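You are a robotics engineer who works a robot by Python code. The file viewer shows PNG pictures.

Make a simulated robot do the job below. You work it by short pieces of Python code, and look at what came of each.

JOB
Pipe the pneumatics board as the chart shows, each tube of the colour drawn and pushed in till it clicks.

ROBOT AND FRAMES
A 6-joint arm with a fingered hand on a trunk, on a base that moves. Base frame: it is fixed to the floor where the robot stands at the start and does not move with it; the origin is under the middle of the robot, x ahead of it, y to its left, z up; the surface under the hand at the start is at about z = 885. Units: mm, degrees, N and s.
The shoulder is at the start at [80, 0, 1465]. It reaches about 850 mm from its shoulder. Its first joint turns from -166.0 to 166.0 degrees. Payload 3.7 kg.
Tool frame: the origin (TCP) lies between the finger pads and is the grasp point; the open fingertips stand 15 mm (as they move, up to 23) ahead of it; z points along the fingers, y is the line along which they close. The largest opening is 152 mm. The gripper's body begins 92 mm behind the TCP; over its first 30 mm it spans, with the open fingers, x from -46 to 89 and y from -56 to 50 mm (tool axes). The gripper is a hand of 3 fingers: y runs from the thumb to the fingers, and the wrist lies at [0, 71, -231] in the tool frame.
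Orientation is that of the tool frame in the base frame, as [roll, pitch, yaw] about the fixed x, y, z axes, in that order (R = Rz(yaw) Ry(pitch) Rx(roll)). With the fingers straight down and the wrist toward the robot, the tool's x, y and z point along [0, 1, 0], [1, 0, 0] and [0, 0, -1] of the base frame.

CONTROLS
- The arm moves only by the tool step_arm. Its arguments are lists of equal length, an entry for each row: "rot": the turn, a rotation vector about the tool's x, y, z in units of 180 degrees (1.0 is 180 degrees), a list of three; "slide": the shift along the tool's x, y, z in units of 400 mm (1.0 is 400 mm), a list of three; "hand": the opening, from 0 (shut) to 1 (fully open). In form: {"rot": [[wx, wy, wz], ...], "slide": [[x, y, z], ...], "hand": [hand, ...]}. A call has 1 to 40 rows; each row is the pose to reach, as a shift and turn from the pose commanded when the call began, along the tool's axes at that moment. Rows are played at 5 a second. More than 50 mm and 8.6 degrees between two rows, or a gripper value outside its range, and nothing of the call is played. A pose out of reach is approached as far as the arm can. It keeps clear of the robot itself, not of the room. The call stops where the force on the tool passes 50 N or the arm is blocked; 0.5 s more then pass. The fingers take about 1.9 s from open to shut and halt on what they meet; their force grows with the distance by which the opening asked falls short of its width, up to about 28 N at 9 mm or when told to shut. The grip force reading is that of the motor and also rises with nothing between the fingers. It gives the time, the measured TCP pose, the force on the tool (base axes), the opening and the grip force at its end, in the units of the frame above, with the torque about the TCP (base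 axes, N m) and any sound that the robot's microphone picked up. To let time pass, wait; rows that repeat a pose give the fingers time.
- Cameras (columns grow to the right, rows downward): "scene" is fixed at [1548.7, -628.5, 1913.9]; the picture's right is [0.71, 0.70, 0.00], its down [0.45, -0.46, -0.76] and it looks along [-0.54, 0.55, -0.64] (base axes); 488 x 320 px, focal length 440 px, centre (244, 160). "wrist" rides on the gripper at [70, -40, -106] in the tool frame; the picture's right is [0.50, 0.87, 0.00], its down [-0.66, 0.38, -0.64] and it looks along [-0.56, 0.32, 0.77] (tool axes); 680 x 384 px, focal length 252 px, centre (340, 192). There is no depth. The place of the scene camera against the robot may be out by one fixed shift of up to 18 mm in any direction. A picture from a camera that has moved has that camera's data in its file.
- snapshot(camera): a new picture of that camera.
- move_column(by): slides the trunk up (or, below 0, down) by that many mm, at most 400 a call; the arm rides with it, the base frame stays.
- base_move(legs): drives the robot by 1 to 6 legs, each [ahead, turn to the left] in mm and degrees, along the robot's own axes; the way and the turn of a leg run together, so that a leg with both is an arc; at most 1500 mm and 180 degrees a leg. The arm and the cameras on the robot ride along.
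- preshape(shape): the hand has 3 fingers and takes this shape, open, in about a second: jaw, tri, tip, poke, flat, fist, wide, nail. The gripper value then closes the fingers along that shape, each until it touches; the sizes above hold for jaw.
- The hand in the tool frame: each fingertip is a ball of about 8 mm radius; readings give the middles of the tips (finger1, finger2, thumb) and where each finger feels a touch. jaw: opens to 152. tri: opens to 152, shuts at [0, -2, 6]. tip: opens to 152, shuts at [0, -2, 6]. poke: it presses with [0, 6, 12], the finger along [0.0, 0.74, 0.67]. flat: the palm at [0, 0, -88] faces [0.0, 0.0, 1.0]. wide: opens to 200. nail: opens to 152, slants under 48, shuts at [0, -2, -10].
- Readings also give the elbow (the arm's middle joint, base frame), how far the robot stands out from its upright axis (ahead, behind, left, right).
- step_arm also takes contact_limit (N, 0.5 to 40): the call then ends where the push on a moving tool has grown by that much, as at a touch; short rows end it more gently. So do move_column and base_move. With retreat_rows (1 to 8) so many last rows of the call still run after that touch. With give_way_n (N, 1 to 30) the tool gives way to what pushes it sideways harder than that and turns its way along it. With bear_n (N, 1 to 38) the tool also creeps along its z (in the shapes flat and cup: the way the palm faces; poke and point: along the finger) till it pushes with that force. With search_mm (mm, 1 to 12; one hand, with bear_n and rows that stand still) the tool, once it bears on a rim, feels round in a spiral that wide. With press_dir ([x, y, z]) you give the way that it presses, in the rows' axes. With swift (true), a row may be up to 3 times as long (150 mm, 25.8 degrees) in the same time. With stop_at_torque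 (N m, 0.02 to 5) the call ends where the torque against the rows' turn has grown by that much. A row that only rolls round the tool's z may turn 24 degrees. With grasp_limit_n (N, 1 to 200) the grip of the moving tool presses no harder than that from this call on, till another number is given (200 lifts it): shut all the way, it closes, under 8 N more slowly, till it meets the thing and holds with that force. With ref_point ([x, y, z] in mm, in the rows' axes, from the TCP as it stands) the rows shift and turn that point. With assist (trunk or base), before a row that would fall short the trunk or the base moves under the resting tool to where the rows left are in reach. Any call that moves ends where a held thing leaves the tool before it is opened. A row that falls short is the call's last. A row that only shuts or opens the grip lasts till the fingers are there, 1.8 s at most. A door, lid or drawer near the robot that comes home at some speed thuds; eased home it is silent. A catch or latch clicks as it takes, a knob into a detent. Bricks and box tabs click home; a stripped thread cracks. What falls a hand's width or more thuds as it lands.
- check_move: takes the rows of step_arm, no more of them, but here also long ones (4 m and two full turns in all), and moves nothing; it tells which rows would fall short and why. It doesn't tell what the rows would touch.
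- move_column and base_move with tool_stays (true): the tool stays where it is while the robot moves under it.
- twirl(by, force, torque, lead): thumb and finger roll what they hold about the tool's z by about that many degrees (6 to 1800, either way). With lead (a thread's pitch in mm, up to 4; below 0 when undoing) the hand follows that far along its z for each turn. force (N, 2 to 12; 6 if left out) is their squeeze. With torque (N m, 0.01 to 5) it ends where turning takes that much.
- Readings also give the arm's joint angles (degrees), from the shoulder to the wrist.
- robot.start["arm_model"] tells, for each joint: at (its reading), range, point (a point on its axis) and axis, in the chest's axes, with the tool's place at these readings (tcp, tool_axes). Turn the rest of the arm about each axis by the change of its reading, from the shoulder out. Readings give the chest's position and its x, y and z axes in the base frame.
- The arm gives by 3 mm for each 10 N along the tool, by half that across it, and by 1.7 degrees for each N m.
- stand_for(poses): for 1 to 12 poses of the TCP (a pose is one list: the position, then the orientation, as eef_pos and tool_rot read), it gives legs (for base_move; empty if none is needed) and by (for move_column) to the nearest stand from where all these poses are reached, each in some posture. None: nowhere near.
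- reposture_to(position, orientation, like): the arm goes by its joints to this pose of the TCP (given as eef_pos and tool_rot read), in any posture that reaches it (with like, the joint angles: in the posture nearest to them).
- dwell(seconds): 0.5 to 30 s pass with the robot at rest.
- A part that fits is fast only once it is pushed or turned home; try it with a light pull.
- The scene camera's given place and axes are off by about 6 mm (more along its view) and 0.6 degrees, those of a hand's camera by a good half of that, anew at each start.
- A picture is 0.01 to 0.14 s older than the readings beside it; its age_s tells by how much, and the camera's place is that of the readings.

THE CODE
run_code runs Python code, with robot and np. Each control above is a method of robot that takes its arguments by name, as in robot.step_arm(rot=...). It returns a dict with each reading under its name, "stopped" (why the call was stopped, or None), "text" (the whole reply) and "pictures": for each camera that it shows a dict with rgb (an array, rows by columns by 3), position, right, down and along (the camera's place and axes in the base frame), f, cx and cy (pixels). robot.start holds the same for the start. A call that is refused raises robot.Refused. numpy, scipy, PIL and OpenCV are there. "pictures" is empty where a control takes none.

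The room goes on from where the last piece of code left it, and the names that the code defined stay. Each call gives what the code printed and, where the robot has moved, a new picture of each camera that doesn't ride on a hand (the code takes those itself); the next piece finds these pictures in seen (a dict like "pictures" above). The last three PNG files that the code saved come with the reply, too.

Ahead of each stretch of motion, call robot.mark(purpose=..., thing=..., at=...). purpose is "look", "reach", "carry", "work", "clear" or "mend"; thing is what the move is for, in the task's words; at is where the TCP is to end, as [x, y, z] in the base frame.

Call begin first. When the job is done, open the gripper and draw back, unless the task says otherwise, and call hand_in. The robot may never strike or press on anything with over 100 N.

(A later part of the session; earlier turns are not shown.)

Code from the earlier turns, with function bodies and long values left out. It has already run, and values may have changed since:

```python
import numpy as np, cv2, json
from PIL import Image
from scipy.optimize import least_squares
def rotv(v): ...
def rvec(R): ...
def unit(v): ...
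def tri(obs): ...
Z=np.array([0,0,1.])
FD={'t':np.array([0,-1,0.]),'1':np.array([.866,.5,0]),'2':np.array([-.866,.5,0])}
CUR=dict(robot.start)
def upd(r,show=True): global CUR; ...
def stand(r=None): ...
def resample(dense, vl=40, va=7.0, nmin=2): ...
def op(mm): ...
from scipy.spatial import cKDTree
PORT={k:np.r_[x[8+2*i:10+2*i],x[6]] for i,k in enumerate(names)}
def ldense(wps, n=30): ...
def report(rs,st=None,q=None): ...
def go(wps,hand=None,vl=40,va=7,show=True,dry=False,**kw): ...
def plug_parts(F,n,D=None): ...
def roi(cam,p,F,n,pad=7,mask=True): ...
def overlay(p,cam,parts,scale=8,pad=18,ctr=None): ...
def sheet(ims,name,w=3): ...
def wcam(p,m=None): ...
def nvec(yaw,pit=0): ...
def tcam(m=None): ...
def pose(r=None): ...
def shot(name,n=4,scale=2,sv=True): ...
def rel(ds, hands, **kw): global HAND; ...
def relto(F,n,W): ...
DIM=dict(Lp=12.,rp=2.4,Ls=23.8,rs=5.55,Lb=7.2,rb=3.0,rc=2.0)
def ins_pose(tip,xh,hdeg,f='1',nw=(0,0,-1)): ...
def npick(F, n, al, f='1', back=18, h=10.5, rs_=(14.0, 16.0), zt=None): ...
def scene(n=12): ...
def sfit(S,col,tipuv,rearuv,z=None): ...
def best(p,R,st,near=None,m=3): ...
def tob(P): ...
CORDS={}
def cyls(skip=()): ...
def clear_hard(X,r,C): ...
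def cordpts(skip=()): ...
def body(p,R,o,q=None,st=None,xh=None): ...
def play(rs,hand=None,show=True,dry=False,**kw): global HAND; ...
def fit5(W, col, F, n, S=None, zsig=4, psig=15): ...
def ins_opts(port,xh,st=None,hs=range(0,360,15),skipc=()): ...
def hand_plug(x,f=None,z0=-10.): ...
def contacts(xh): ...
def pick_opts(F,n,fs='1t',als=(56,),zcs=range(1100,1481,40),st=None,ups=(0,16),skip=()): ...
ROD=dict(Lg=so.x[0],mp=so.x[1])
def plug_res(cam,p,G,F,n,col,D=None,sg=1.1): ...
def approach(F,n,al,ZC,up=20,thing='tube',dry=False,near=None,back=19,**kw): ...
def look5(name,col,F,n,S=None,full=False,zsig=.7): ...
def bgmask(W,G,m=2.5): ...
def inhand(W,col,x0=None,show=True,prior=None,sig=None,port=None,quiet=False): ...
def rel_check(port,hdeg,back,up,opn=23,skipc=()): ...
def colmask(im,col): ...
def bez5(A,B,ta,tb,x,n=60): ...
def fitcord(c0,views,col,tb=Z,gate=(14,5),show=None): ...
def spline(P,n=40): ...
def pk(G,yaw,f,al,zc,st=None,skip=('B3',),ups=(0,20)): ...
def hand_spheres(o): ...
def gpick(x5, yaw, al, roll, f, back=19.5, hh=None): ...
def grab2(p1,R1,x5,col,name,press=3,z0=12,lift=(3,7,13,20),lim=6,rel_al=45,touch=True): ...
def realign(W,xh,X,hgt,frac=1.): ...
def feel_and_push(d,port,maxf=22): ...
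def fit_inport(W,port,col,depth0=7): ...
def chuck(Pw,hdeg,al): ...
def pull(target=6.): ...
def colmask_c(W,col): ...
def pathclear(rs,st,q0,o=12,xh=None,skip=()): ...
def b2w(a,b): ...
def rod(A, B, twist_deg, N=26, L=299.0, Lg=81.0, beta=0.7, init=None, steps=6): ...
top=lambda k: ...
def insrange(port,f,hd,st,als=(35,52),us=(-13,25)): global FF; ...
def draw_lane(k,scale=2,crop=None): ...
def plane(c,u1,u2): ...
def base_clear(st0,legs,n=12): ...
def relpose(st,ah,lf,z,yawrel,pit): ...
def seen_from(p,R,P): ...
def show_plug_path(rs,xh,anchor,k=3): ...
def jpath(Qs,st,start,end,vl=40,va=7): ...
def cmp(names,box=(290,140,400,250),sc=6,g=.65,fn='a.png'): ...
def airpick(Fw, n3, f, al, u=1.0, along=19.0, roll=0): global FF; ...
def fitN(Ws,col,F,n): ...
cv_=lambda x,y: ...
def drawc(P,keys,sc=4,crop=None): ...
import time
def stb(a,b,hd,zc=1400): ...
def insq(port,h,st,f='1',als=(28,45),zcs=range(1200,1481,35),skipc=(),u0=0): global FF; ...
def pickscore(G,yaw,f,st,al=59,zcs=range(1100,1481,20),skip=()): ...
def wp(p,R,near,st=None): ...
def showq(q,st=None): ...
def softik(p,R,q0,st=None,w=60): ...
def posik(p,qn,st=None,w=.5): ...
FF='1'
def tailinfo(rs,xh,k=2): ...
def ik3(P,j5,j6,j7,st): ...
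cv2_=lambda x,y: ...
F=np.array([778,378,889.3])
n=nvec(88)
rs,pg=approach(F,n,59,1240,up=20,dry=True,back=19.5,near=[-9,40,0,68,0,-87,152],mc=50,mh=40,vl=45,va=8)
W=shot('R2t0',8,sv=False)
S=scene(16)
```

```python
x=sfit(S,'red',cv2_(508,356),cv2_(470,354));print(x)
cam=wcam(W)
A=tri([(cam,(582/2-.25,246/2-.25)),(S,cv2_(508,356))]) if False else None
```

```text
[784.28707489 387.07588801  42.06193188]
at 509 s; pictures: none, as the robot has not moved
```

```python
w2=lambda x,y:((x+.5)/2-.5,(y+.5)/2-.5)
A=tri([(cam,*w2(582,246)),(S,*cv2_(508,356))]);B=tri([(cam,*w2(513,258)),(S,*cv2_(463,353))]);print(A,B)
x5=fit5(W,'red',np.r_[x[:2],890],nvec(50),S);print(x5)
Image.fromarray(overlay(W,cam,plug_parts(x5[:3],nvec(x5[3],x5[4])))).save('a.png')
G=x5[:3]-nvec(x5[3])*19.5;print(G,tob(G))
for yw in range(40,90,5):
    print(yw,[(f,al,pickscore(G,yw,f,stand(),al=al,skip=('R2',))) for f in '1t2' for al in (59,66) if pickscore(G,yw,f,stand(),al=al,skip=('R2',))])
```

```text
(array([791.06855634, 396.98966061, 888.03299471]), [array([-0.7, -0. ]), array([ 0.2, -0.1])]) (array([767.72714121, 360.58085871, 898.84679232]), [array([-1.6, -0.1]), array([ 0.4, -0.1])])
[784.77577216 386.47197431 890.52524517  60.68752826 -10.59368788]
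[775.22911297 369.46870114 890.52524517] [-161.29214056  377.25389734]
40 [('1', 66, (21, 1140, [-8, 43, -96, -160], [2, 55, 76, 232]))]
45 [('1', 59, (4, 1100, [-10, 26, -93, -164], [0, 46, 89, 221])), ('1', 66, (20, 1200, [-8, 43, -89, -161], [2, 57, 97, 233]))]
50 [('1', 59, (9, 1180, [-10, 31, -87, -165], [0, 48, 108, 220])), ('1', 66, (17, 1260, [-9, 39, -79, -161], [2, 59, 130, 235]))]
55 [('1', 59, (6, 1240, [-10, 28, -78, -165], [0, 51, 133, 222])), ('1', 66, (13, 1300, [-9, 35, -71, -163], [2, 61, 146, 236]))]
60 [('1', 59, (2, 1280, [-10, 24, -70, -166], [0, 53, 143, 221])), ('1', 66, (9, 1320, [-9, 35, -67, -167], [2, 62, 147, 236]))]
65 []
70 [('1', 59, (6, 1100, [-11, 59, -98, 168], [0, 52, 25, 213]))]
75 [('1', 59, (14, 1120, [-10, 63, -97, 164], [0, 51, 26, 213])), ('1', 66, (13, 1100, [-8, 69, -100, 165], [2, 56, 27, 233]))]
80 [('1', 59, (20, 1160, [-10, 65, -93, 161], [0, 51, 35, 215])), ('1', 66, (20, 1120, [-8, 71, -98, 161], [2, 54, 30, 236]))]
85 [('1', 59, (28, 1180, [-10, 68, -91, 157], [0, 50, 41, 217])), ('1', 66, (27, 1160, [-7, 73, -94, 157], [2, 53, 43, 239]))]
at 509 s; pictures: a.png
```

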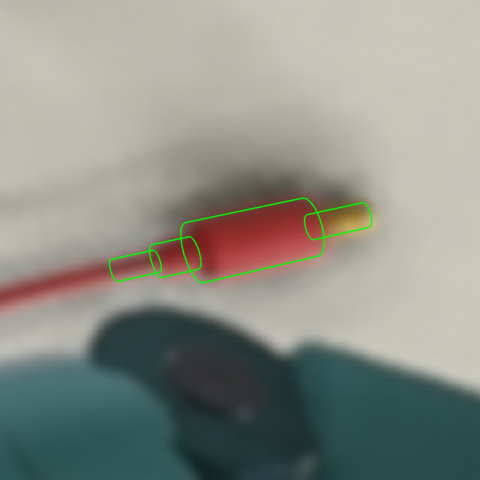

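```python
print(ROD)
F=np.r_[x5[:2],889.3]
for yw in (72,75,78):
    print('yaw',yw);pick_opts(F,nvec(yw),'1',als=(60,),zcs=range(1100,1261,40),skip=('R2',))
for h in (262,268,274,285,295,305): print(h,insq('m2',h,stand(),skipc=('R2',),als=(30,44),zcs=range(1160,1481,20)),insrange('m2','1',h,stand(),als=(30,46)))
```

```text
{'Lg': np.float64(81.2672742326321), 'mp': np.float64(35.4697461655134)}
yaw 72
1 60 1100 [-10, 64, 0, 63, -24, -100, 166] fing 0.0 body 53.0 arm 21.0 cord 214.0
1 60 1140 [-10, 60, 0, 62, -24, -96, 168] fing 0.0 body 53.0 arm 32.0 cord 214.0
yaw 75
1 60 1100 [-10, 63, 0, 65, -23, -100, 163] fing 0.0 body 52.0 arm 19.0 cord 214.0
1 60 1140 [-10, 58, 0, 65, -23, -96, 165] fing 0.0 body 52.0 arm 29.0 cord 214.0
1 60 1180 [-10, 55, 0, 63, -23, -91, 167] fing 0.0 body 52.0 arm 45.0 cord 214.0
yaw 78
1 60 1100 [-10, 61, 0, 68, -22, -101, 160] fing 0.0 body 52.0 arm 16.0 cord 214.0
1 60 1140 [-10, 57, 0, 67, -21, -96, 162] fing 0.0 body 52.0 arm 27.0 cord 214.0
1 60 1180 [-10, 54, 0, 66, -21, -92, 164] fing 0.0 body 52.0 arm 42.0 cord 215.0
1 60 1220 [-10, 51, 0, 63, -21, -86, 166] fing 0.0 body 52.0 arm 63.0 cord 215.0
1 60 1260 [-10, 49, 0, 58, -22, -80, 168] fing 0.0 body 52.0 arm 88.0 cord 216.0
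262 (34, 1260, [[7, 3], [-3, 2]]) [(1140, -152), (1320, -154)]
268 (22, 1240, [[12, 3], [1, 6]]) [(1140, -156), (1260, -159)]
274 (11, 1220, [[13, 3], [5, 10]]) [(1140, -161), (1260, -166)]
285 (14, 1460, [[13, 3], [12, 16]]) [(1420, 160), (1460, 149)]
295 (22, 1400, [[13, 3], [16, 22]]) [(1320, 163), (1420, 144)]
305 (25, 1320, [[13, 3], [19, 27]]) [(1220, 163), (1360, 143)]
at 509 s; pictures: none, as the robot has not moved
```

```python
c0=spline(np.array([PORT['cyB']+[0,0,31],[800,138,1000],[775,170,1015],[750,250,965],[752,320,915],x5[:3]-nvec(x5[3],x5[4])*31]))
try:
    c=fitcord(c0,[W,S],'red',tb=-nvec(x5[3],x5[4]));print(type(c),np.round(c[::4]))
except Exception as e:
    import traceback;traceback.print_exc();c=c0
Image.fromarray(np.vstack([cv2.resize(drawc(S,[c],6,(215,125,300,185)),(680,480)),drawc(W,[c],1)])).save('a.png')
```

```text
<class 'numpy.ndarray'> [[ 806.  136.  974.]
 [ 802.  141.  997.]
 [ 790.  155. 1007.]
 [ 775.  175. 1003.]
 [ 760.  199.  990.]
 [ 747.  226.  969.]
 [ 740.  255.  947.]
 [ 740.  284.  927.]
 [ 747.  313.  911.]
 [ 759.  341.  901.]]
at 509 s; pictures: a.png
```

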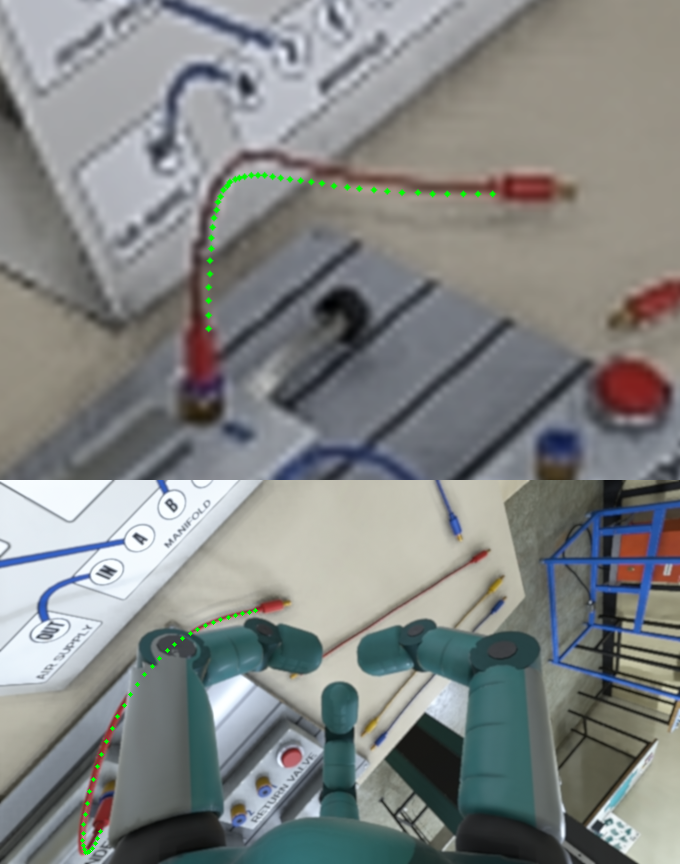

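```python
CORDS['R2']=c
n=nvec(74);F=np.r_[x5[:2],889.3];pg,Rg=npick(F,n,60,'1',rs_=(14,14),back=19.5);print(pg)
p0,R0=pose();q0=np.array(CUR['joint angles'],float);s1=stand()[:3]+(stand()[3]-135,);s2=stand()[:3]+(1145,)
pathclear([(p0-[0,0,z],R0) for z in (135,)],s1,q0,22)
Q=pathclear([(p0-[0,0,135],R0)],s2,q0,22);print(Q.round())
rs=resample(ldense([(p0-[0,0,135],R0),(pg+[0,0,20],Rg),(pg,Rg)]),10,4);Q=pathclear(rs,s2,Q[-1],22);print(Q[-1].round())
```

```text
[782.4499564  378.36089085 889.13966896]
 hard [56]
 cord [40]
 J4 66.0 66.0 J6 -85.0 -85.0 J7 157.0 157.0 err 0.0 rows 1
 hard [39]
 cord [40]
 J4 71.0 71.0 J6 -101.0 -101.0 J7 152.0 152.0 err 0.0 rows 1
[[ -11.   61.    0.   71.  -18. -101.  152.]]
 hard [40, 40, 38, 29, 19, 10, 3, 0]
 cord [40, 36, 29, 21, 13, 6, 5, 5]
 J4 64.0 70.0 J6 -101.0 -95.0 J7 153.0 166.0 err 0.0 rows 8
[-10.  59.   0.  64. -23. -95. 166.]
at 509 s; pictures: none, as the robot has not moved
```

```python
r=upd(robot.move_column(by=-135.))
r=upd(robot.move_column(by=float(1145-stand()[3]),tool_stays=True))
r=go([(pg+[0,0,20],Rg)],op(22),vl=14,va=5)
W,x5=look5('R2t1','red',x5[:3],nvec(x5[3],x5[4]),full=True,zsig=1.5)
```

```text
t 510.9 p [778.8, 369.6, 946.1] rot [163.0, -26.6, 122.0] F [0.0, -0.1, 0.5] op 21.4 gf 0.0 stop None
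   q [-11.7, 50.1, 0.0, 64.6, -17.7, -84.8, 157.3] base [1422.7, 450.0, -173.4] zc 1274.5 tips [[15.1, 8.4, -9.2], [-17.5, 10.7, -10.0], [-0.2, -19.0, -10.7]] {'stops so far': 1}
t 513.4 p [778.4, 369.3, 945.7] rot [163.3, -26.5, 121.9] F [0.1, -0.1, -0.4] op 21.4 gf 0.0 stop None
   q [-11.7, 61.6, 0.0, 69.9, -17.9, -100.5, 152.1] base [1422.7, 450.0, -173.4] zc 1145.4 tips [[15.1, 8.4, -9.2], [-17.5, 10.7, -10.0], [-0.2, -19.0, -10.7]] {'stops so far': 1}
rows 5 err 0.0 margin 7.0 J4min 64.0 |J6|min 97.0 dq 4 elbow z 1007 chart 34 qend [-10.  60.   0.  64. -23. -97. 165.]
t 514.8 p [781.4, 379.1, 907.9] rot [163.8, -25.8, 107.7] F [0.9, -0.2, 0.5] op 21.4 gf 0.1 stop None
   q [-11.1, 61.4, 0.0, 61.6, -23.5, -96.2, 166.0] base [1422.7, 450.0, -173.4] zc 1145.4 tips [[15.1, 8.4, -9.2], [-17.5, 10.7, -10.0], [-0.2, -19.0, -10.7]] {"joints allow a turn about the tool's z of": [0.0, -70.0], 'stops so far': 1}
 plug [782.4 384.9 894.1  58.  -14.8]
tips (along,left,up) [[2.6, 1.3, 30.4], [-15.3, -22.8, 17.5], [-24.9, 10.2, 18.2]]
at 515 s; pictures: scene, a.png
```

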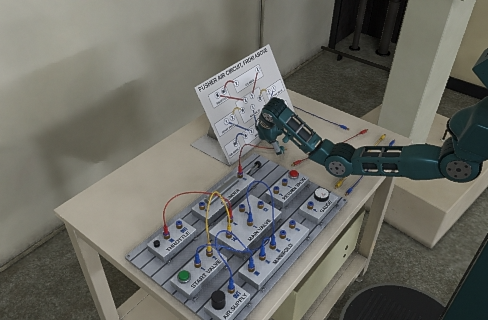

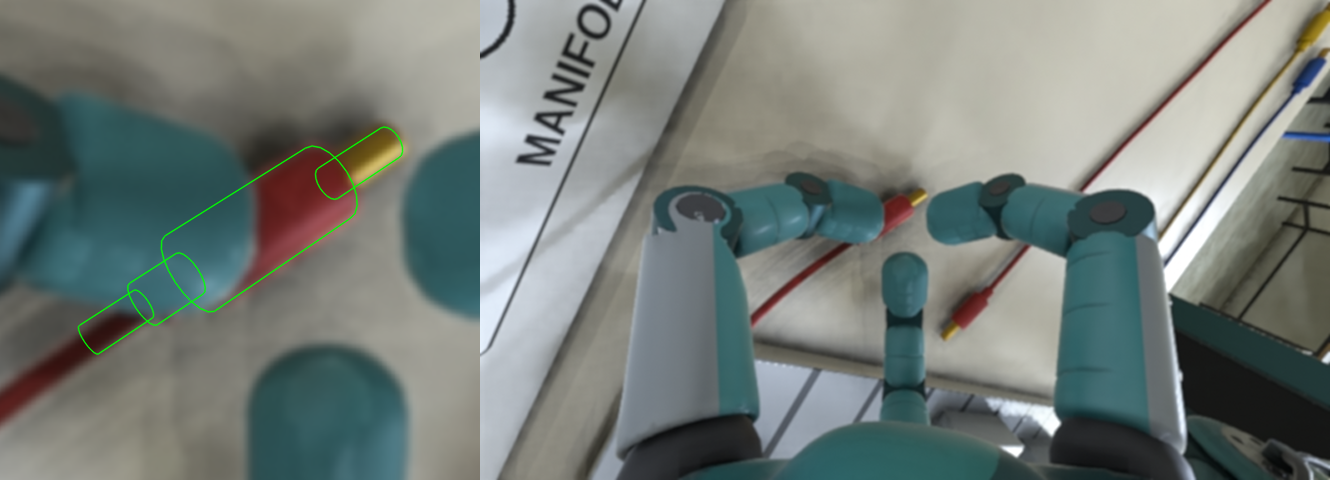

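```python
def grabw(F,n,al,col,name,o=28,back=19.5,lift=(3,7,13,20),lim=6,rel_al=50,press=4.5):
    p1,R1=npick(F,n,al,FF,rs_=(14,14),back=back,h=10.5)
    r=play([(p1+[0,0,z],R1) for z in (16,12,7,4,2,0,-2,-4,-6)],op(o),contact_limit=5,show=False)
    W=shot(name+'a',2,sv=False);relto(F,n,W);print(' ',r['stopped'] and r['stopped'][:18],r['ft_force'],pose()[0]-p1)
    assert r['stopped'],'no touch'
    r=rel([[0,0,-press/2],[0,0,-press],[0,0,-press],[0,0,-press]],[op(min(o,24)),0,0,0],grasp_limit_n=6)
    W=shot(name+'b',2,sv=False);relto(F,n,W)
    robot.mark(purpose='carry',thing=col+' tube end',at=(p1+[0,0,lift[-1]]).tolist())
    r=rel([[0,0,z] for z in lift],[0]*len(lift),grasp_limit_n=lim)
    W=shot(name+'c',8,sv=False);xh=inhand(W,col,[0,-3,18.5,rel_al,0]);contacts(xh)
    return xh
F=np.array([783.6,385.6,889.3]);n=nvec(74)
xh=grabw(F,n,60,'red','R2h')
```

```text
rows 9 err 0.0 margin 5.0 J4min 63.0 |J6|min 94.0 dq 1 elbow z 995 chart 20 qend [-10.  58.   0.  63. -23. -94. 167.]
tips (along,left,up) [[4.3, -1.2, 20.3], [-24.4, -19.4, 4.8], [-23.5, 18.6, 5.1]]
touch [None, [-25.3, -19.9, -5.4], [-24.7, 18.3, -5.4]]
  stopped in row 9:  [-0.7, 0.0, 0.6] [ 0.41685126 -1.09970397  1.92421799]
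t 518.6 p [782.3, 375.9, 889.0] rot [164.1, -25.7, 107.6] F [0.3, -1.0, 6.2] op 18.1 gf 6.4 stop None
   q [-11.3, 59.3, 0.0, 61.7, -23.2, -94.2, 167.0] base [1422.7, 450.0, -173.4] zc 1145.7 tips [[10.7, 5.5, -13.5], [-11.9, 7.1, -13.2], [-0.4, -16.3, -12.2]] {'mean force': [-0.24, -0.96, 4.93], 'touch': [None, [-35.7, 16.1, -8.4], [-4.1, -11.4, -6.7]], "joints allow a turn about the tool's z of": [0.0, -70.0], 'stops so far': 1}
tips (along,left,up) [[-5.9, -0.4, 17.4], [-22.1, -13.0, 7.8], [-23.0, 13.0, 6.1]]
touch [None, [-33.7, -32.7, -4.5], [-21.0, 6.9, 0.9]]
t 519.9 p [782.8, 376.9, 904.8] rot [163.9, -25.8, 107.7] F [0.3, -0.3, 0.0] op 13.1 gf 2.9 stop None
   q [-11.2, 60.7, 0.0, 62.6, -23.5, -96.3, 165.9] base [1422.7, 450.0, -173.4] zc 1145.6 tips [[11.5, 6.3, -10.4], [-12.0, 6.8, -10.6], [0.2, -15.2, -10.2]] {'touch': [None, [-10.2, -0.2, -4.3], [-3.8, -10.2, -4.8]], "joints allow a turn about the tool's z of": [0.0, -70.0], 'stops so far': 1}
in hand [-0.6 -4.3 22.8 58.2  0.4] tip [17.7  9.9 12. ]
 tips(along,lat,up) [[-5.9, 0.1, 15.2], [-23.0, 12.5, 4.8], [-23.3, -12.7, 4.2]] touch [None, [-21.4, 5.5, -1.6], [-21.3, -6.4, -0.9]]
at 520 s; pictures: scene, a.png
```

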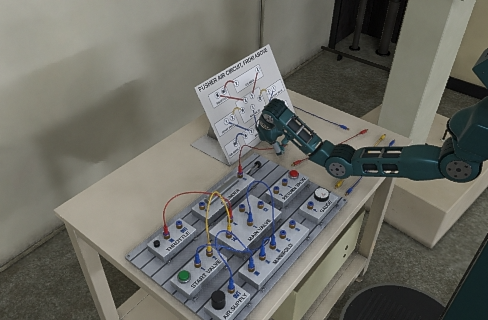

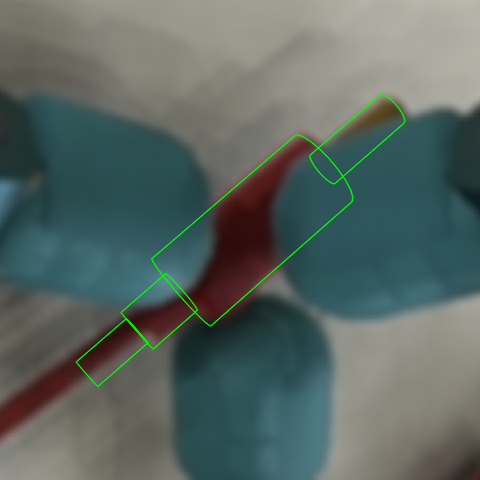

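```python
r=rel([[0,0,3],[0,0,6],[0,0,9],[0,0,12]],[0]*4,grasp_limit_n=13)
W=shot('R2hd',8,sv=False);xh=inhand(W,'red',xh);contacts(xh)
```

```text
t 521.1 p [781.9, 378.2, 917.7] rot [163.7, -25.8, 107.8] F [0.7, 0.4, -0.4] op 11.2 gf 9.2 stop None
   q [-11.2, 61.9, 0.0, 62.5, -23.5, -97.5, 165.4] base [1422.7, 450.0, -173.4] zc 1145.6 tips [[6.5, 3.9, -12.9], [-12.5, 7.7, -11.6], [0.2, -15.2, -10.2]] {'touch': [[1.6, 1.3, -5.7], [-9.6, 0.1, -4.3], [-3.8, -9.7, -3.6]], "joints allow a turn about the tool's z of": [0.0, -70.0], 'stops so far': 1}
in hand [-0.3 -4.6 23.8 52.3  1.1] tip [15.8  9.6 15.5]
 tips(along,lat,up) [[-14.0, 0.2, 15.8], [-24.5, 13.2, 5.8], [-24.5, -13.0, 4.5]] touch [[-14.0, 0.4, 6.7], [-21.2, 5.1, -0.7], [-20.9, -6.3, -1.2]]
at 521 s; pictures: scene, a.png
```

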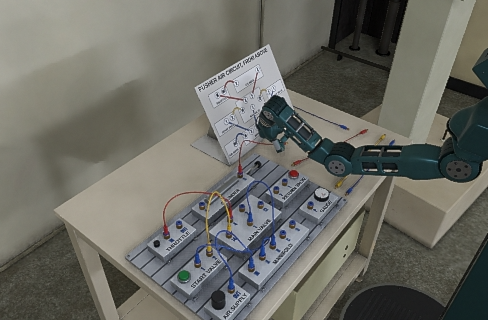

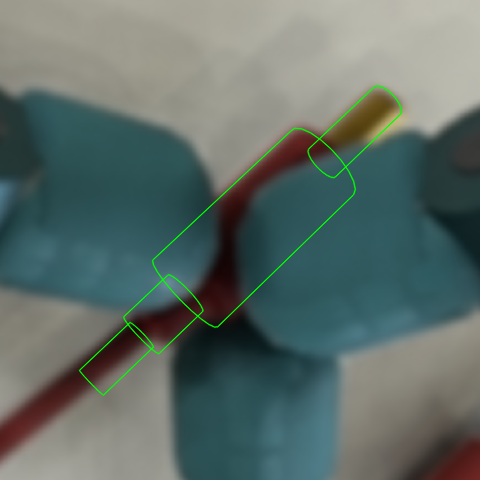

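```python
for al in (52,44):
    xa=xh.copy();xa[3]=al;print('al',al)
    for zc in (1255,1290): ins_opts('m2',xa,stand()[:3]+(zc,),hs=(255,260,265,270),skipc=('R2',))
```

```text
al 52
255 [-29, 20, 0, 104, 7, -47, -143] hard -1.0 13 open -0.0 other 10.0 cord 7.0
260 [-27, 22, 0, 102, 17, -47, -151] hard 1.0 14 open 2.0 other 12.0 cord 10.0
265 [-24, 23, 0, 99, -154, 48, 21] hard 1.0 14 open 2.0 other 13.0 cord 12.0
270 [-22, 25, 0, 96, -145, 50, 13] hard 1.0 14 open 2.0 other 13.0 cord 15.0
255 [-29, 18, 0, 99, 8, -40, -144] hard -1.0 13 open -0.0 other 10.0 cord 7.0
260 [-27, 19, 0, 97, -161, 41, 26] hard 1.0 14 open 2.0 other 12.0 cord 10.0
265 [-24, 21, 0, 95, -150, 42, 16] hard 1.0 14 open 2.0 other 13.0 cord 12.0
270 [-22, 23, 0, 91, -141, 45, 8] hard 1.0 14 open 2.0 other 13.0 cord 15.0
al 44
255 [-30, 24, 0, 104, 3, -57, -144] hard -0.0 12 open -1.0 other 15.0 cord 4.0
260 [-28, 25, 0, 102, 11, -57, -151] hard 4.0 12 open 4.0 other 18.0 cord 7.0
265 [-26, 27, 0, 100, 19, -57, -158] hard 7.0 11 open 8.0 other 19.0 cord 10.0
270 [-24, 28, 0, 97, 27, -58, -164] hard 7.0 11 open 8.0 other 21.0 cord 13.0
255 [-30, 22, 0, 100, 3, -50, -144] hard -0.0 12 open -1.0 other 15.0 cord 4.0
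260 [-28, 23, 0, 98, 12, -50, -153] hard 4.0 12 open 4.0 other 18.0 cord 7.0
265 [-26, 24, 0, 96, -159, 51, 20] hard 7.0 11 open 8.0 other 19.0 cord 10.0
270 [-24, 26, 0, 93, 29, -53, -168] hard 7.0 11 open 8.0 other 21.0 cord 13.0
at 521 s; pictures: none, as the robot has not moved
```

```python
ZC=1255;sZ=stand()[:3]+(ZC,);dz=ZC-stand()[3];p0,R0=pose();p0=p0+[0,0,dz];q0=np.array(CUR['joint angles'],float)
HH=265;xa=xh.copy();xa[3]=47
p1,R1=ins_pose(PORT['m2']+[0,0,24],xa,HH);q1=best(p1,R1,sZ,near=[-26,27,0,100,19,-57,-158]);showq(q1,sZ)
p2,R2=ins_pose(PORT['m2']+[-6,42,44],xa,HH-5);q2=best(p2,R2,sZ,near=q1);showq(q2,sZ)
Qs=[q0]
for P_,j5,j6,j7 in (((815,320,1055),-15,-96,115),((855,250,1075),-10,-92,45),((885,185,1080),-4,-88,-40),((902,125,1052),4,-75,-110)):
    Qs.append(ik3(P_,j5,j6,j7,sZ));showq(Qs[-1],sZ)
rs=jpath(Qs+[q2,q1],sZ,(p0,R0),(p1,R1),30,8);Q=pathclear(rs,sZ,q0,12,xh,skip=('R2',));report(rs,sZ)
def tubegeo(rs,xh,anchor,k=3):
    Fh,nh=hand_plug(xh);A=PORT[anchor]+31*Z;d_=FD[FF];e_=np.cross(Z,d_)
    for p,R in rs[::k]+rs[-1:]:
        Pr=p+R@(Fh-31*nh);v=R.T@(A+40*Z-Pr);ex=-R@nh
        print('  rear',Pr.round().astype(int).tolist(),'exit yaw',round(np.degrees(np.arctan2(ex[1],ex[0]))%360),'el',round(np.degrees(np.arcsin(ex[2]))),'dist',round(np.linalg.norm(A-Pr)),'anchor(z,-d,e)',np.round([v[2],-v@d_,v@e_]).astype(int).tolist(),'bend',round(np.degrees(np.arccos(unit(v)@-nh))))
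tubegeo(rs,xa,'cyB')
```

```text
[-25, 29, 0, 103, 20, -60, -155] [917.  35. 990.] [-0.06 -0.73 -0.68]
[-22, 27, 0, 112, 18, -66, -152] [ 911.   77. 1010.] [-0.13 -0.72 -0.68]
[-21, 36, 0, 112, -15, -96, 115] [ 815.  320. 1055.] [-0.61  0.53 -0.59]
[-26, 17, 0, 130, -10, -92, 45] [ 855.  250. 1075.] [-1.    0.05 -0.02]
[-18, 15, 0, 132, -4, -88, -40] [ 885.  185. 1080.] [-0.7  -0.71  0.01]
[-18, 23, 0, 123, 4, -75, -110] [ 902.  125. 1052.] [-0.29 -0.86 -0.43]
 hard [100, 103, 85, 71, 60, 52, 44, 40, 40, 41, 36, 34, 35, 38, 42, 46, 49, 50, 51, 51, 52, 52, 52, 52, 51, 51, 51, 50, 50, 47, 44, 41, 38, 35, 33, 32, 31, 31, 31, 32, 33, 35, 27, 23]
 cord [236, 224, 217, 212, 207, 201, 191, 183, 175, 169, 164, 158, 140, 125, 112, 102, 95, 91, 92, 97, 105, 116, 128, 132, 128, 123, 119, 113, 106, 99, 91, 85, 80, 77, 76, 76, 68, 59, 49, 39, 27, 9, 2, -2]
 J4 68.0 133.0 J6 -98.0 -60.0 J7 -155.0 162.0 err 0.0 rows 44
rows 44 err 0.0 margin 10.0 J4min 68.0 |J6|min 60.0 dq 9 elbow z 934 chart 94 qend [ -25.   29.    0.  103.   20.  -60. -155.]
  rear [778, 351, 1032] exit yaw 257 el 13 dist 224 anchor(z,-d,e) [-88, 184, 74] bend 27
  rear [796, 323, 1042] exit yaw 280 el 9 dist 199 anchor(z,-d,e) [-79, 171, -16] bend 19
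  rear [820, 311, 1051] exit yaw 300 el -4 dist 192 anchor(z,-d,e) [-63, 139, -94] bend 35
  rear [839, 305, 1048] exit yaw 319 el -19 dist 187 anchor(z,-d,e) [-44, 80, -149] bend 58
  rear [855, 293, 1047] exit yaw 342 el -31 dist 180 anchor(z,-d,e) [-6, 17, -167] bend 83
  rear [866, 273, 1055] exit yaw 9 el -39 dist 170 anchor(z,-d,e) [40, -18, -148] bend 104
  rear [868, 247, 1072] exit yaw 39 el -38 dist 161 anchor(z,-d,e) [68, -17, -121] bend 114
  rear [867, 235, 1085] exit yaw 64 el -28 dist 161 anchor(z,-d,e) [81, -21, -108] bend 120
  rear [871, 225, 1086] exit yaw 81 el -12 dist 157 anchor(z,-d,e) [96, -23, -88] bend 127
  rear [886, 201, 1080] exit yaw 94 el 5 dist 148 anchor(z,-d,e) [102, 6, -67] bend 121
  rear [898, 171, 1078] exit yaw 106 el 24 dist 143 anchor(z,-d,e) [84, 31, -75] bend 107
  rear [899, 147, 1076] exit yaw 114 el 44 dist 138 anchor(z,-d,e) [61, 23, -91] bend 102
  rear [897, 129, 1065] exit yaw 121 el 64 dist 129 anchor(z,-d,e) [43, 5, -95] bend 103
  rear [906, 103, 1043] exit yaw 134 el 83 dist 126 anchor(z,-d,e) [11, -16, -108] bend 99
  rear [915, 41, 1014] exit yaw 329 el 90 dist 151 anchor(z,-d,e) [-61, -61, -116] bend 90
  rear [917, 33, 1010] exit yaw 5 el 90 dist 156 anchor(z,-d,e) [-71, -64, -117] bend 88
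at 521 s; pictures: none, as the robot has not moved
```

```python
def tubecurve(A,Pr,nw,L=299.,N=60):
    t=np.linspace(0,1,N)[:,None]
    def cv(H): return A*(1-t)**3+3*(A+Z*H)*t*(1-t)**2+3*(Pr-nw*H)*t*t*(1-t)+Pr*t**3
    Hs=np.linspace(20,260,25);Ls=[np.linalg.norm(np.diff(cv(H),axis=0),axis=1).sum() for H in Hs]
    return cv(np.interp(L,Ls,Hs))
def twist(rs,xh,anchor):
    Fh,nh=hand_plug(xh);A=PORT[anchor]+31*Z;e_=unit(np.cross(nh,FD[FF]));o=[]
    for p,R in rs:
        c=tubecurve(A,p+R@(Fh-31*nh),R@nh);T=np.diff(c,axis=0);T=np.r_[[Z],T/np.linalg.norm(T,axis=1)[:,None],[R@nh]];u=np.array([1.,0,0])
        for a,b in zip(T[:-1],T[1:]): u=u-(u@b)/(1+a@b)*(a+b)
        v=R@e_;o.append(np.arctan2(np.cross(u,v)@T[-1],u@v))
    o=np.degrees(np.unwrap(o));return (o-o[0]).round()
print(twist(rs,xa,'cyB')[::3],twist(rs,xa,'cyB')[-1])
C=cyls()
for i in range(6,44,4):
    X,r_=body(*rs[i],12,Q[i],sZ,xh);c=clear_hard(X,r_,C);print(i,c.min().round(),c.argmin(),X[c.argmin()].round(),r_[c.argmin()])
```

```text
[   0.  -39.  -98. -107. -104.  -96.  -79. -183.  -99.  -97. -116. -146.
 -182. -232. -292.] -297.0
6 44.0 35 [1126.  333. 1013.] 58.0
10 36.0 35 [1176.  346.  971.] 58.0
14 42.0 35 [1219.  363.  945.] 58.0
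18 51.0 35 [1234.  372.  937.] 58.0
22 52.0 35 [1235.  384.  935.] 58.0
26 51.0 35 [1234.  392.  934.] 58.0
30 44.0 35 [1224.  387.  938.] 58.0
34 33.0 35 [1201.  377.  949.] 58.0
38 31.0 35 [1186.  366.  959.] 58.0
42 27.0 39 [915.  44. 972.] 3.0
at 521 s; pictures: none, as the robot has not moved
```

```python
NS=20;DS=299./NS
def ptrans(T):
    u=np.array([1.,0,0])
    for a,b in zip(T[:-1],T[1:]): u=u-(u@b)/(1+a@b+1e-9)*(a+b)
    return u
def rodsim(rs,xh,anchor,c0,tw0=0.,Ct=.8,sub=2,o=12):
    Fh,nh=hand_plug(xh);A=PORT[anchor]+31*Z;e_=unit(np.cross(nh,FD[FF]));B=ROD['Lg']**3
    s=np.r_[0,np.cumsum(np.linalg.norm(np.diff(c0,axis=0),axis=1))];c=np.c_[[np.interp(np.linspace(0,s[-1],NS+1),s,c0[:,i]) for i in range(3)]].T
    x=np.diff(c,axis=0);x=(x/np.linalg.norm(x,axis=1)[:,None]).ravel();prev=None;out=[];HS=hand_spheres(o)
    dense=[rs[0]]
    for (pa,Ra),(pb,Rb) in zip(rs[:-1],rs[1:]):
        for u in np.linspace(0,1,sub+1)[1:]: dense.append((pa+(pb-pa)*u,rotv(rvec(Rb@Ra.T)*u)@Ra))
    wk=np.full(NS+1,np.sqrt(B/DS));wk[[0,-1]]*=2**.5
    for i,(p,R) in enumerate(dense):
        Pr=p+R@(Fh-31*nh);nw=R@nh;v=R@e_;HX=HS[:,:3]@R.T+p
        def geo(x):
            t=x.reshape(-1,3);l=np.linalg.norm(t,axis=1);t=t/l[:,None];T=np.r_[[Z],t,[nw]];u=ptrans(T)
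            return t,l,T,A+np.cumsum(t*DS,0),np.arctan2(np.cross(u,v)@nw,u@v)
        if prev is None: off=geo(x)[4]-np.radians(tw0);prev=np.radians(tw0)
        def th(a): return prev+(a-off-prev+np.pi)%(2*np.pi)-np.pi
        def res(x):
            t,l,T,P,a=geo(x);pen=np.maximum(0,HS[:,3]+2-np.linalg.norm(P[:-2,None]-HX,axis=2)).max(1)
            return np.r_[(np.diff(T,axis=0)*wk[:,None]).ravel(),np.sqrt(Ct*B/299)*th(a),(P[-1]-Pr)*30,np.sqrt(2*DS*np.maximum(P[:,2]-700,1)),(l-1)*100,pen*20,np.maximum(0,926-P[:-3,2])*10*(tob(P[:-3])[:,1]<290)]
        x=least_squares(res,x,method='lm',max_nfev=61*(25 if i==0 else 5)).x;t,l,T,P,a=geo(x);x=t.ravel();prev=th(a)
        if i%sub==0: out.append((np.r_[[A],P],np.degrees(prev),B*np.linalg.norm(T[-1]-T[-2])*2/DS))
    return out
t0=time.time()
pre=[(p0-[0,0,z],R0) for z in (110,80,50,25,0)]
o1=rodsim(pre+rs,xa,'cyB',CORDS['R2'],sub=1);print(time.time()-t0)
print([round(o[1]) for o in o1[::2]],round(o1[-1][1]));print([round(o[2]/1000) for o in o1[::2]]);print(o1[-1][0][::2].round())
```

```text
29.08871078491211
[5, 0, -19, -13, -53, -117, -131, -134, -128, -114, -96, -73, -40, -2, 27, 54, 85, 103, 104, 97, 89, 84, 74, 41, 26] 26
[3, 5, 5, 6, 4, 6, 6, 5, 3, 2, 2, 2, 2, 3, 5, 6, 6, 6, 6, 5, 5, 4, 3, 2, 3]
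[[ 806.  136.  974.]
 [ 806.  137. 1003.]
 [ 810.  135. 1033.]
 [ 818.  129. 1061.]
 [ 832.  116. 1084.]
 [ 852.   98. 1098.]
 [ 873.   77. 1099.]
 [ 892.   58. 1088.]
 [ 907.   43. 1067.]
 [ 915.   35. 1039.]
 [ 917.   33. 1009.]]
at 521 s; pictures: none, as the robot has not moved
```

```python
ZC=1275;sZ=stand()[:3]+(ZC,);dz=ZC-stand()[3];p0,R0=pose();p0=p0+[0,0,dz]
q1=best(p1,R1,sZ,near=[-26,27,0,100,19,-57,-158]);q2=best(p2,R2,sZ,near=q1);showq(q1,sZ);showq(q2,sZ)
Qs=[q0]
for P_,j5,j6,j7 in (((812,320,1066),-15,-96,115),((850,250,1080),-10,-92,45),((882,185,1082),-4,-87,-40),((902,125,1054),4,-73,-110)):
    Qs.append(ik3(P_,j5,j6,j7,sZ))
rs=jpath(Qs+[q2],sZ,(p0,R0),(p2,R2),30,8);Q=pathclear(rs,sZ,q0,12,xh,skip=('R2',));assert report(rs,sZ)
Fh,nh=hand_plug(xh);print('tether after lift',np.linalg.norm(p0+R0@(Fh-31*nh)-PORT['cyB']-31*Z))
robot.mark(purpose='carry',thing='red tube end to main valve port 2',at=p1.tolist())
r=upd(robot.move_column(by=float(dz)))
assert r['stopped'] is None and all(t is not None for t in r['touch'][1:])
r=play(rs,0)
W=shot('m2_0',8,sv=False);xh=inhand(W,'red',xa,show=False);contacts(xh)
S=scene(8);Image.fromarray(drawc(S,['B3'],5,(170,110,360,270))).save('b.png')
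Image.fromarray(drawc(W,['B3',np.array([PORT['m2']])],2)).save('a.png')
```

```text
[-25, 27, 0, 102, 21, -57, -157] [917.  35. 990.] [-0.06 -0.73 -0.68]
[-22, 25, 0, 110, 18, -63, -153] [ 911.   77. 1010.] [-0.13 -0.72 -0.68]
 hard [110, 117, 104, 90, 78, 70, 63, 57, 55, 56, 56, 52, 51, 52, 54, 57, 60, 61, 62, 63, 64, 64, 64, 64, 65, 65, 61, 57, 55, 54, 52, 51, 54, 53, 51, 49, 49, 48, 48, 49, 49, 49, 48]
 cord [244, 232, 223, 217, 214, 207, 196, 187, 179, 173, 167, 162, 147, 131, 117, 106, 97, 92, 91, 95, 102, 112, 124, 135, 130, 126, 121, 116, 110, 103, 96, 88, 82, 79, 76, 76, 73, 63, 51, 39, 27, 21, 19]
 J4 68.0 131.0 J6 -98.0 -63.0 J7 -153.0 162.0 err 0.0 rows 43
rows 43 err 0.0 margin 10.0 J4min 68.0 |J6|min 63.0 dq 9 elbow z 952 chart 103 qend [ -22.   25.    0.  110.   18.  -63. -153.]
tether after lift 236.24835229494283
t 523.6 p [782.2, 376.6, 1045.0] rot [163.7, -25.8, 107.8] F [-1.0, 0.1, -1.0] op 8.5 gf 9.0 stop None
   q [-11.3, 62.0, 0.0, 62.4, -23.5, -97.5, 165.5] base [1422.7, 450.0, -173.4] zc 1273.7 tips [[5.7, 3.0, -13.6], [-10.5, 6.3, -10.4], [-0.6, -13.1, -8.9]] {'touch': [[1.1, -0.4, -8.5], [-7.7, 1.2, -4.2], [-2.5, -8.2, -3.8]], 'stops so far': 1}
rows 43 err 0.0 margin 10.0 J4min 68.0 |J6|min 63.0 dq 9 elbow z 951 chart 103 qend [ -22.   25.    0.  110.   18.  -63. -153.]
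t 532.1 p [907.2, 103.6, 1031.5] rot [-156.5, 48.9, 106.8] F [-0.4, 0.1, 0.3] op 4.2 gf 8.8 stop None
   q [-20.2, 23.9, 0.0, 115.3, 11.4, -67.1, -135.8] base [1422.7, 450.0, -173.4] zc 1273.7 tips [[5.4, 2.8, -13.1], [-9.6, 4.8, -10.0], [-0.5, -10.6, -9.7]] {'touch': [None, [-5.3, 2.5, -7.6], [-2.3, -4.4, -8.6]], "joints allow a turn about the tool's z of": [70.0, -20.0], 'stops so far': 1}
t 533.1 p [912.9, 76.3, 1012.7] rot [-150.5, 38.6, 122.5] F [0.7, 0.1, 0.4] op 4.2 gf 8.4 stop None
   q [-22.3, 25.6, 0.0, 109.5, 18.6, -62.9, -153.1] base [1422.7, 450.0, -173.4] zc 1273.7 tips [[5.4, 2.8, -13.1], [-9.6, 4.8, -10.0], [-0.5, -10.6, -9.7]] {'touch': [None, [-5.2, 1.5, -6.6], [-2.4, -5.5, -7.0]], "joints allow a turn about the tool's z of": [80.0, -10.0], 'stops so far': 1}
in hand [ 0.1 -4.6 21.9 67.   0.2] tip [19.3 11.4  7.5]
 tips(along,lat,up) [[-11.1, -0.5, 12.5], [-20.9, 8.8, 5.0], [-20.7, -9.1, 4.8]] touch [None, [-17.6, 3.7, 2.7], [-18.8, -3.7, 2.7]]
at 533 s; pictures: scene, b.png, a.png
```

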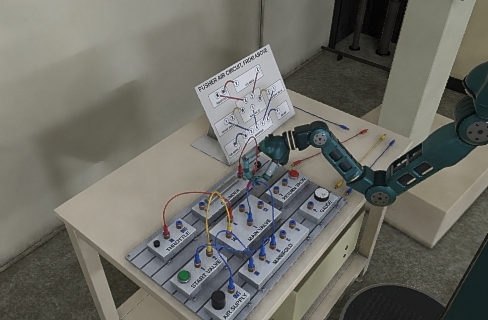

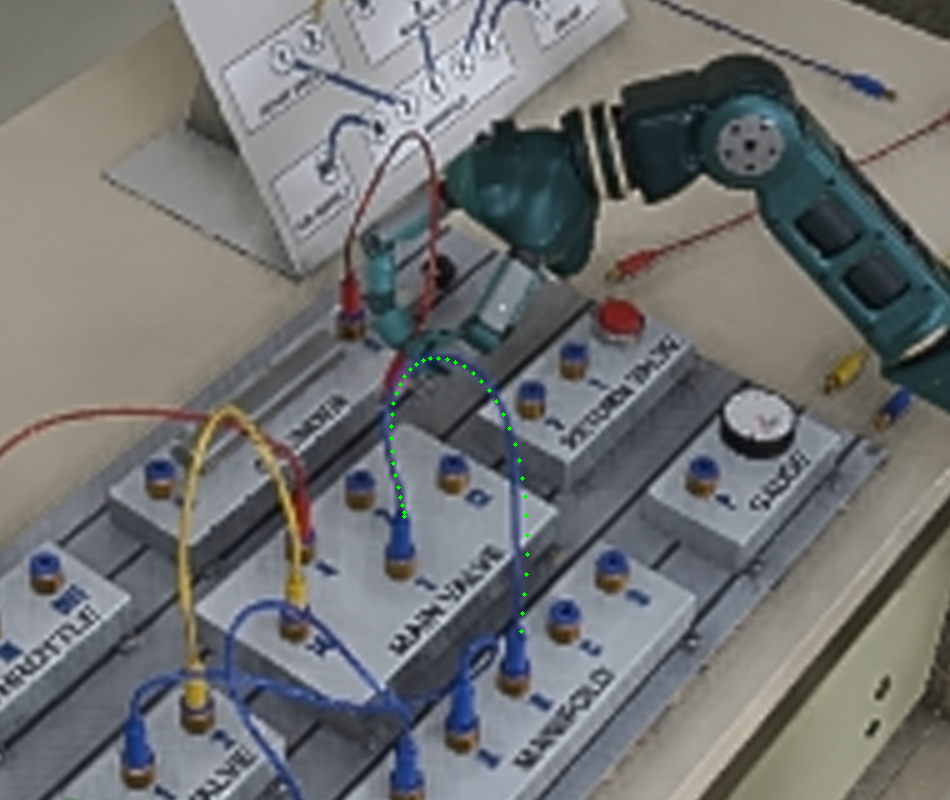

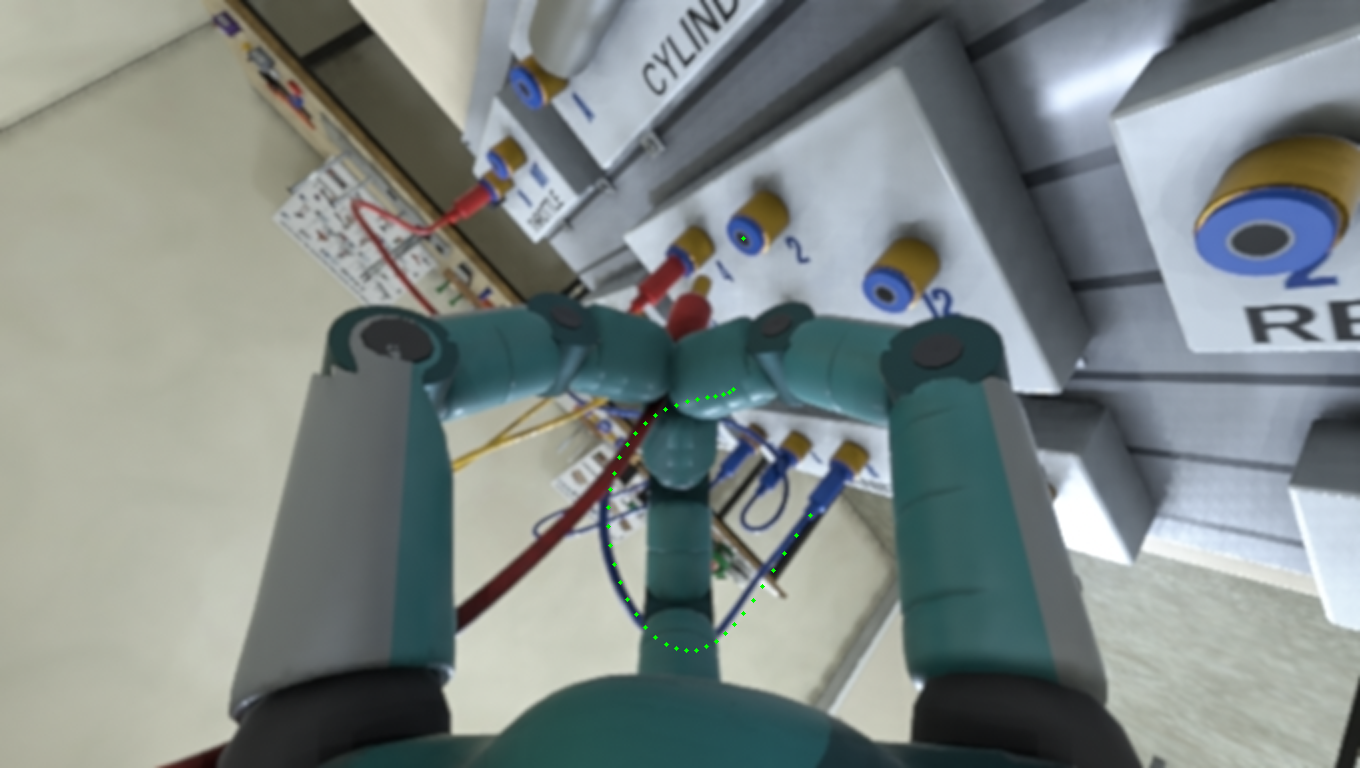

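```python
W=shot('m2_0',16,sv=False);S=scene(24)
Image.fromarray(np.hstack([cv2.resize(W['rgb'][120:240,290:410],None,fx=6,fy=6,interpolation=cv2.INTER_CUBIC),cv2.resize(S['rgb'][160:205,230:275],None,fx=16,fy=16,interpolation=cv2.INTER_CUBIC)])).save('a.png')
```

```text
at 533 s; pictures: a.png
```

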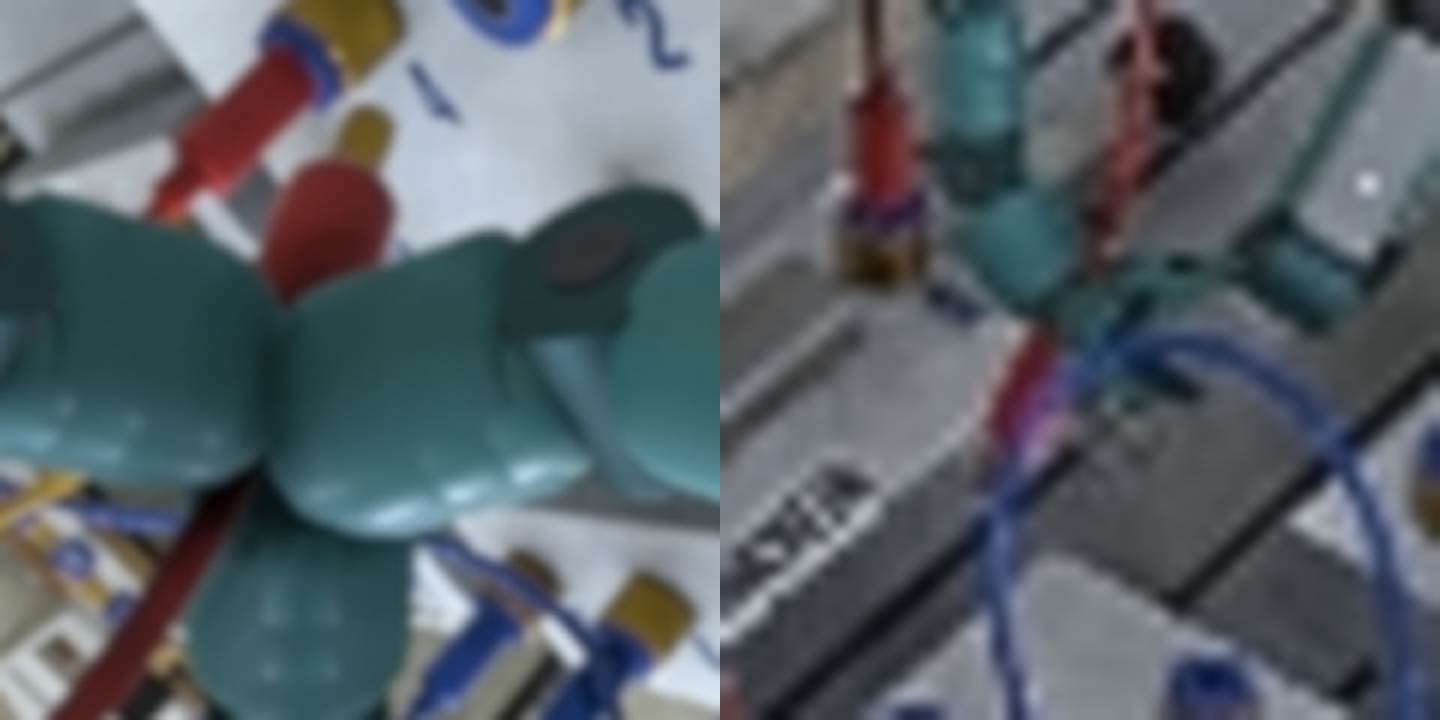

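```python
def inhand2(W,col,x0,show=True,rt=2.6,wt=.7):
    cam=tcam();TC=[np.array(t) for t in W['r'].get('touch',[]) if t is not None and np.linalg.norm(np.array(t)-[0,0,-5])<16]
    T=np.array(W['r']['fingertips']);x=np.array(x0,float);pr=x.copy();sig=np.array([.8,4,6,15,5])
    mid=np.mean(TC[-2:],0)
    def rs_(x,G,sg):
        Fh,nh=hand_plug(x);o=[plug_res(cam,W,G,Fh,nh,col,sg=sg)/.25,(x-pr)/sig]
        v=mid-Fh;o.append((v-nh*(v@nh))/wt)
        return np.concatenate(o)
    for sg,pad in ((3,8),(1.55,4),(1.55,4)):
        G=roi(cam,W,*hand_plug(x),pad);G=G[bgmask(W,G)]
        so=least_squares(rs_,x,x_scale=[1,1,1,3,3],args=(G,sg));x=so.x
    Fh,nh=hand_plug(x);print('in hand',x.round(1),'tip',(Fh+nh*DIM['Lp']).round(1),round(so.cost,1))
    if show: sheet([overlay(W,cam,plug_parts(Fh,nh))],'a.png')
    return x
print(W['r'].get('touch'),W['r']['fingertips'])
for x0 in ([0,0,32,20,0],[0,0,28,25,0],[0,0,36,15,0]):
    x=inhand2(W,'red',x0);contacts(x)
Fh,nh=hand_plug(x);print(W['tp']+W['tR']@Fh,W['tR']@nh)
im=overlay(S,S,plug_parts(W['tp']+W['tR']@Fh,W['tR']@nh));Image.fromarray(im).save('b.png')
```

```text
[None, [-5.2, 1.5, -6.6], [-2.4, -5.5, -7.0]] [[5.4, 2.8, -13.1], [-9.6, 4.8, -10.0], [-0.5, -10.6, -9.7]]
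in hand [ 0.   1.4 33.4 17.7 -1.9] tip [ 7.8  2.7 32.8] 6.5
 tips(along,lat,up) [[-32.3, -0.3, 12.0], [-33.4, 8.9, -0.3], [-32.4, -8.9, -0.2]] touch [None, [-29.3, 4.0, 0.7], [-29.7, -3.5, -0.2]]
in hand [ 0.   1.4 32.9 18.1 -2.3] tip [ 8.   2.6 32.3] 7.0
 tips(along,lat,up) [[-31.8, -0.2, 12.0], [-33.0, 8.9, -0.3], [-31.9, -8.9, -0.2]] touch [None, [-28.9, 4.1, 0.7], [-29.3, -3.4, -0.2]]
in hand [ 0.   1.4 33.8 17.4 -1.6] tip [ 7.5  2.9 33.3] 6.7
 tips(along,lat,up) [[-32.9, -0.3, 12.0], [-33.7, 8.9, -0.3], [-32.9, -8.9, -0.3]] touch [None, [-29.7, 4.0, 0.7], [-30.2, -3.5, -0.2]]
[909.37853664  64.86380024 993.38370311] [-0.12012332 -0.48413729 -0.86670498]
at 533 s; pictures: a.png, b.png
```

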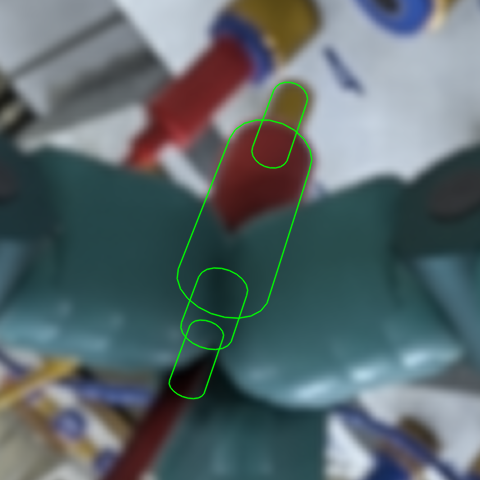

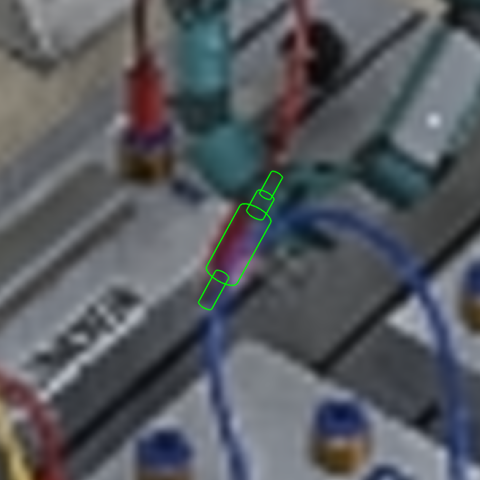

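```python
xh=np.array([0,1.4,33.2,17.8,-1.9]);q0=np.array(CUR['joint angles'],float)
def ins_opts2(port,xh,st,hs,near,skipc=(),dep=13):
    KD=cKDTree(cordpts(skipc));C=cyls(skip=(port,));keys=[k for k in CORDS if k not in skipc]
    for h in hs:
        p_,R_=ins_pose(PORT[port]-[0,0,dep],xh,h);q=best(p_,R_,st,near);q2=best(p_+[0,0,45],R_,st,near)
        if q is None or q2 is None: print(h,None);continue
        X,r_=body(p_,R_,8,q,st);ch=clear_hard(X,r_,C);X2,r2=body(p_+[0,0,35],R_,8,q2,st)
        kk={k:(round((cKDTree(CORDS[k]).query(X)[0]-r_).min()),round((cKDTree(CORDS[k]).query(X2)[0]-r2).min())) for k in keys}
        print(h,q.round().astype(int).tolist(),q2[5:].round(),'hard',ch.min().round(),ch.argmin(),{k:v for k,v in kk.items() if min(v)<30})
for zc in (1274,1330):
    print(zc);ins_opts2('m2',xh,stand()[:3]+(zc,),range(215,296,10),q0,skipc=('R2',))
```

```text
1274
215 [-46, 46, 0, 77, -45, -97, -106] [-101. -111.] hard 17.0 20 {'R1': (10, 25), 'B3': (-31, 0)}
225 [-45, 43, 0, 82, -40, -92, -115] [ -97. -120.] hard 19.0 20 {'R1': (16, 28), 'B3': (-27, 2)}
235 [-42, 42, 0, 86, -32, -88, -124] [ -94. -128.] hard 20.0 11 {'R1': (22, 31), 'B3': (-23, 5)}
245 [-40, 40, 0, 88, -24, -85, -134] [ -91. -136.] hard 19.0 11 {'R1': (28, 35), 'B3': (-18, 7)}
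255 [-38, 40, 0, 89, -15, -82, -143] [ -88. -145.] hard 20.0 11 {'B3': (-12, 3)}
265 [-35, 40, 0, 89, -6, -80, -153] [ -86. -153.] hard 20.0 20 {'B3': (-8, 0)}
275 [-33, 41, 0, 87, 4, -79, -162] [ -85. -162.] hard 20.0 20 {'B3': (-5, -2)}
285 None
295 None
1330
215 [-46, 42, 0, 72, -45, -90, -100] [ -96. -105.] hard 17.0 20 {'R1': (10, 25), 'B3': (-31, 0)}
225 [-45, 39, 0, 77, -40, -85, -110] [ -91. -114.] hard 19.0 20 {'R1': (16, 28), 'B3': (-27, 2)}
235 [-42, 37, 0, 81, -33, -80, -119] [ -87. -123.] hard 20.0 11 {'R1': (22, 31), 'B3': (-23, 5)}
245 [-40, 36, 0, 84, -25, -76, -130] [ -83. -133.] hard 19.0 11 {'R1': (28, 35), 'B3': (-18, 7)}
255 [-38, 36, 0, 85, -16, -73, -140] [ -80. -142.] hard 20.0 11 {'B3': (-12, 3)}
265 [-35, 36, 0, 84, -6, -71, -152] [ -78. -152.] hard 20.0 20 {'B3': (-8, 0)}
275 [-33, 37, 0, 82, 4, -70, -163] [ -77. -162.] hard 20.0 20 {'B3': (-5, -2)}
285 None
295 None
at 533 s; pictures: none, as the robot has not moved
```

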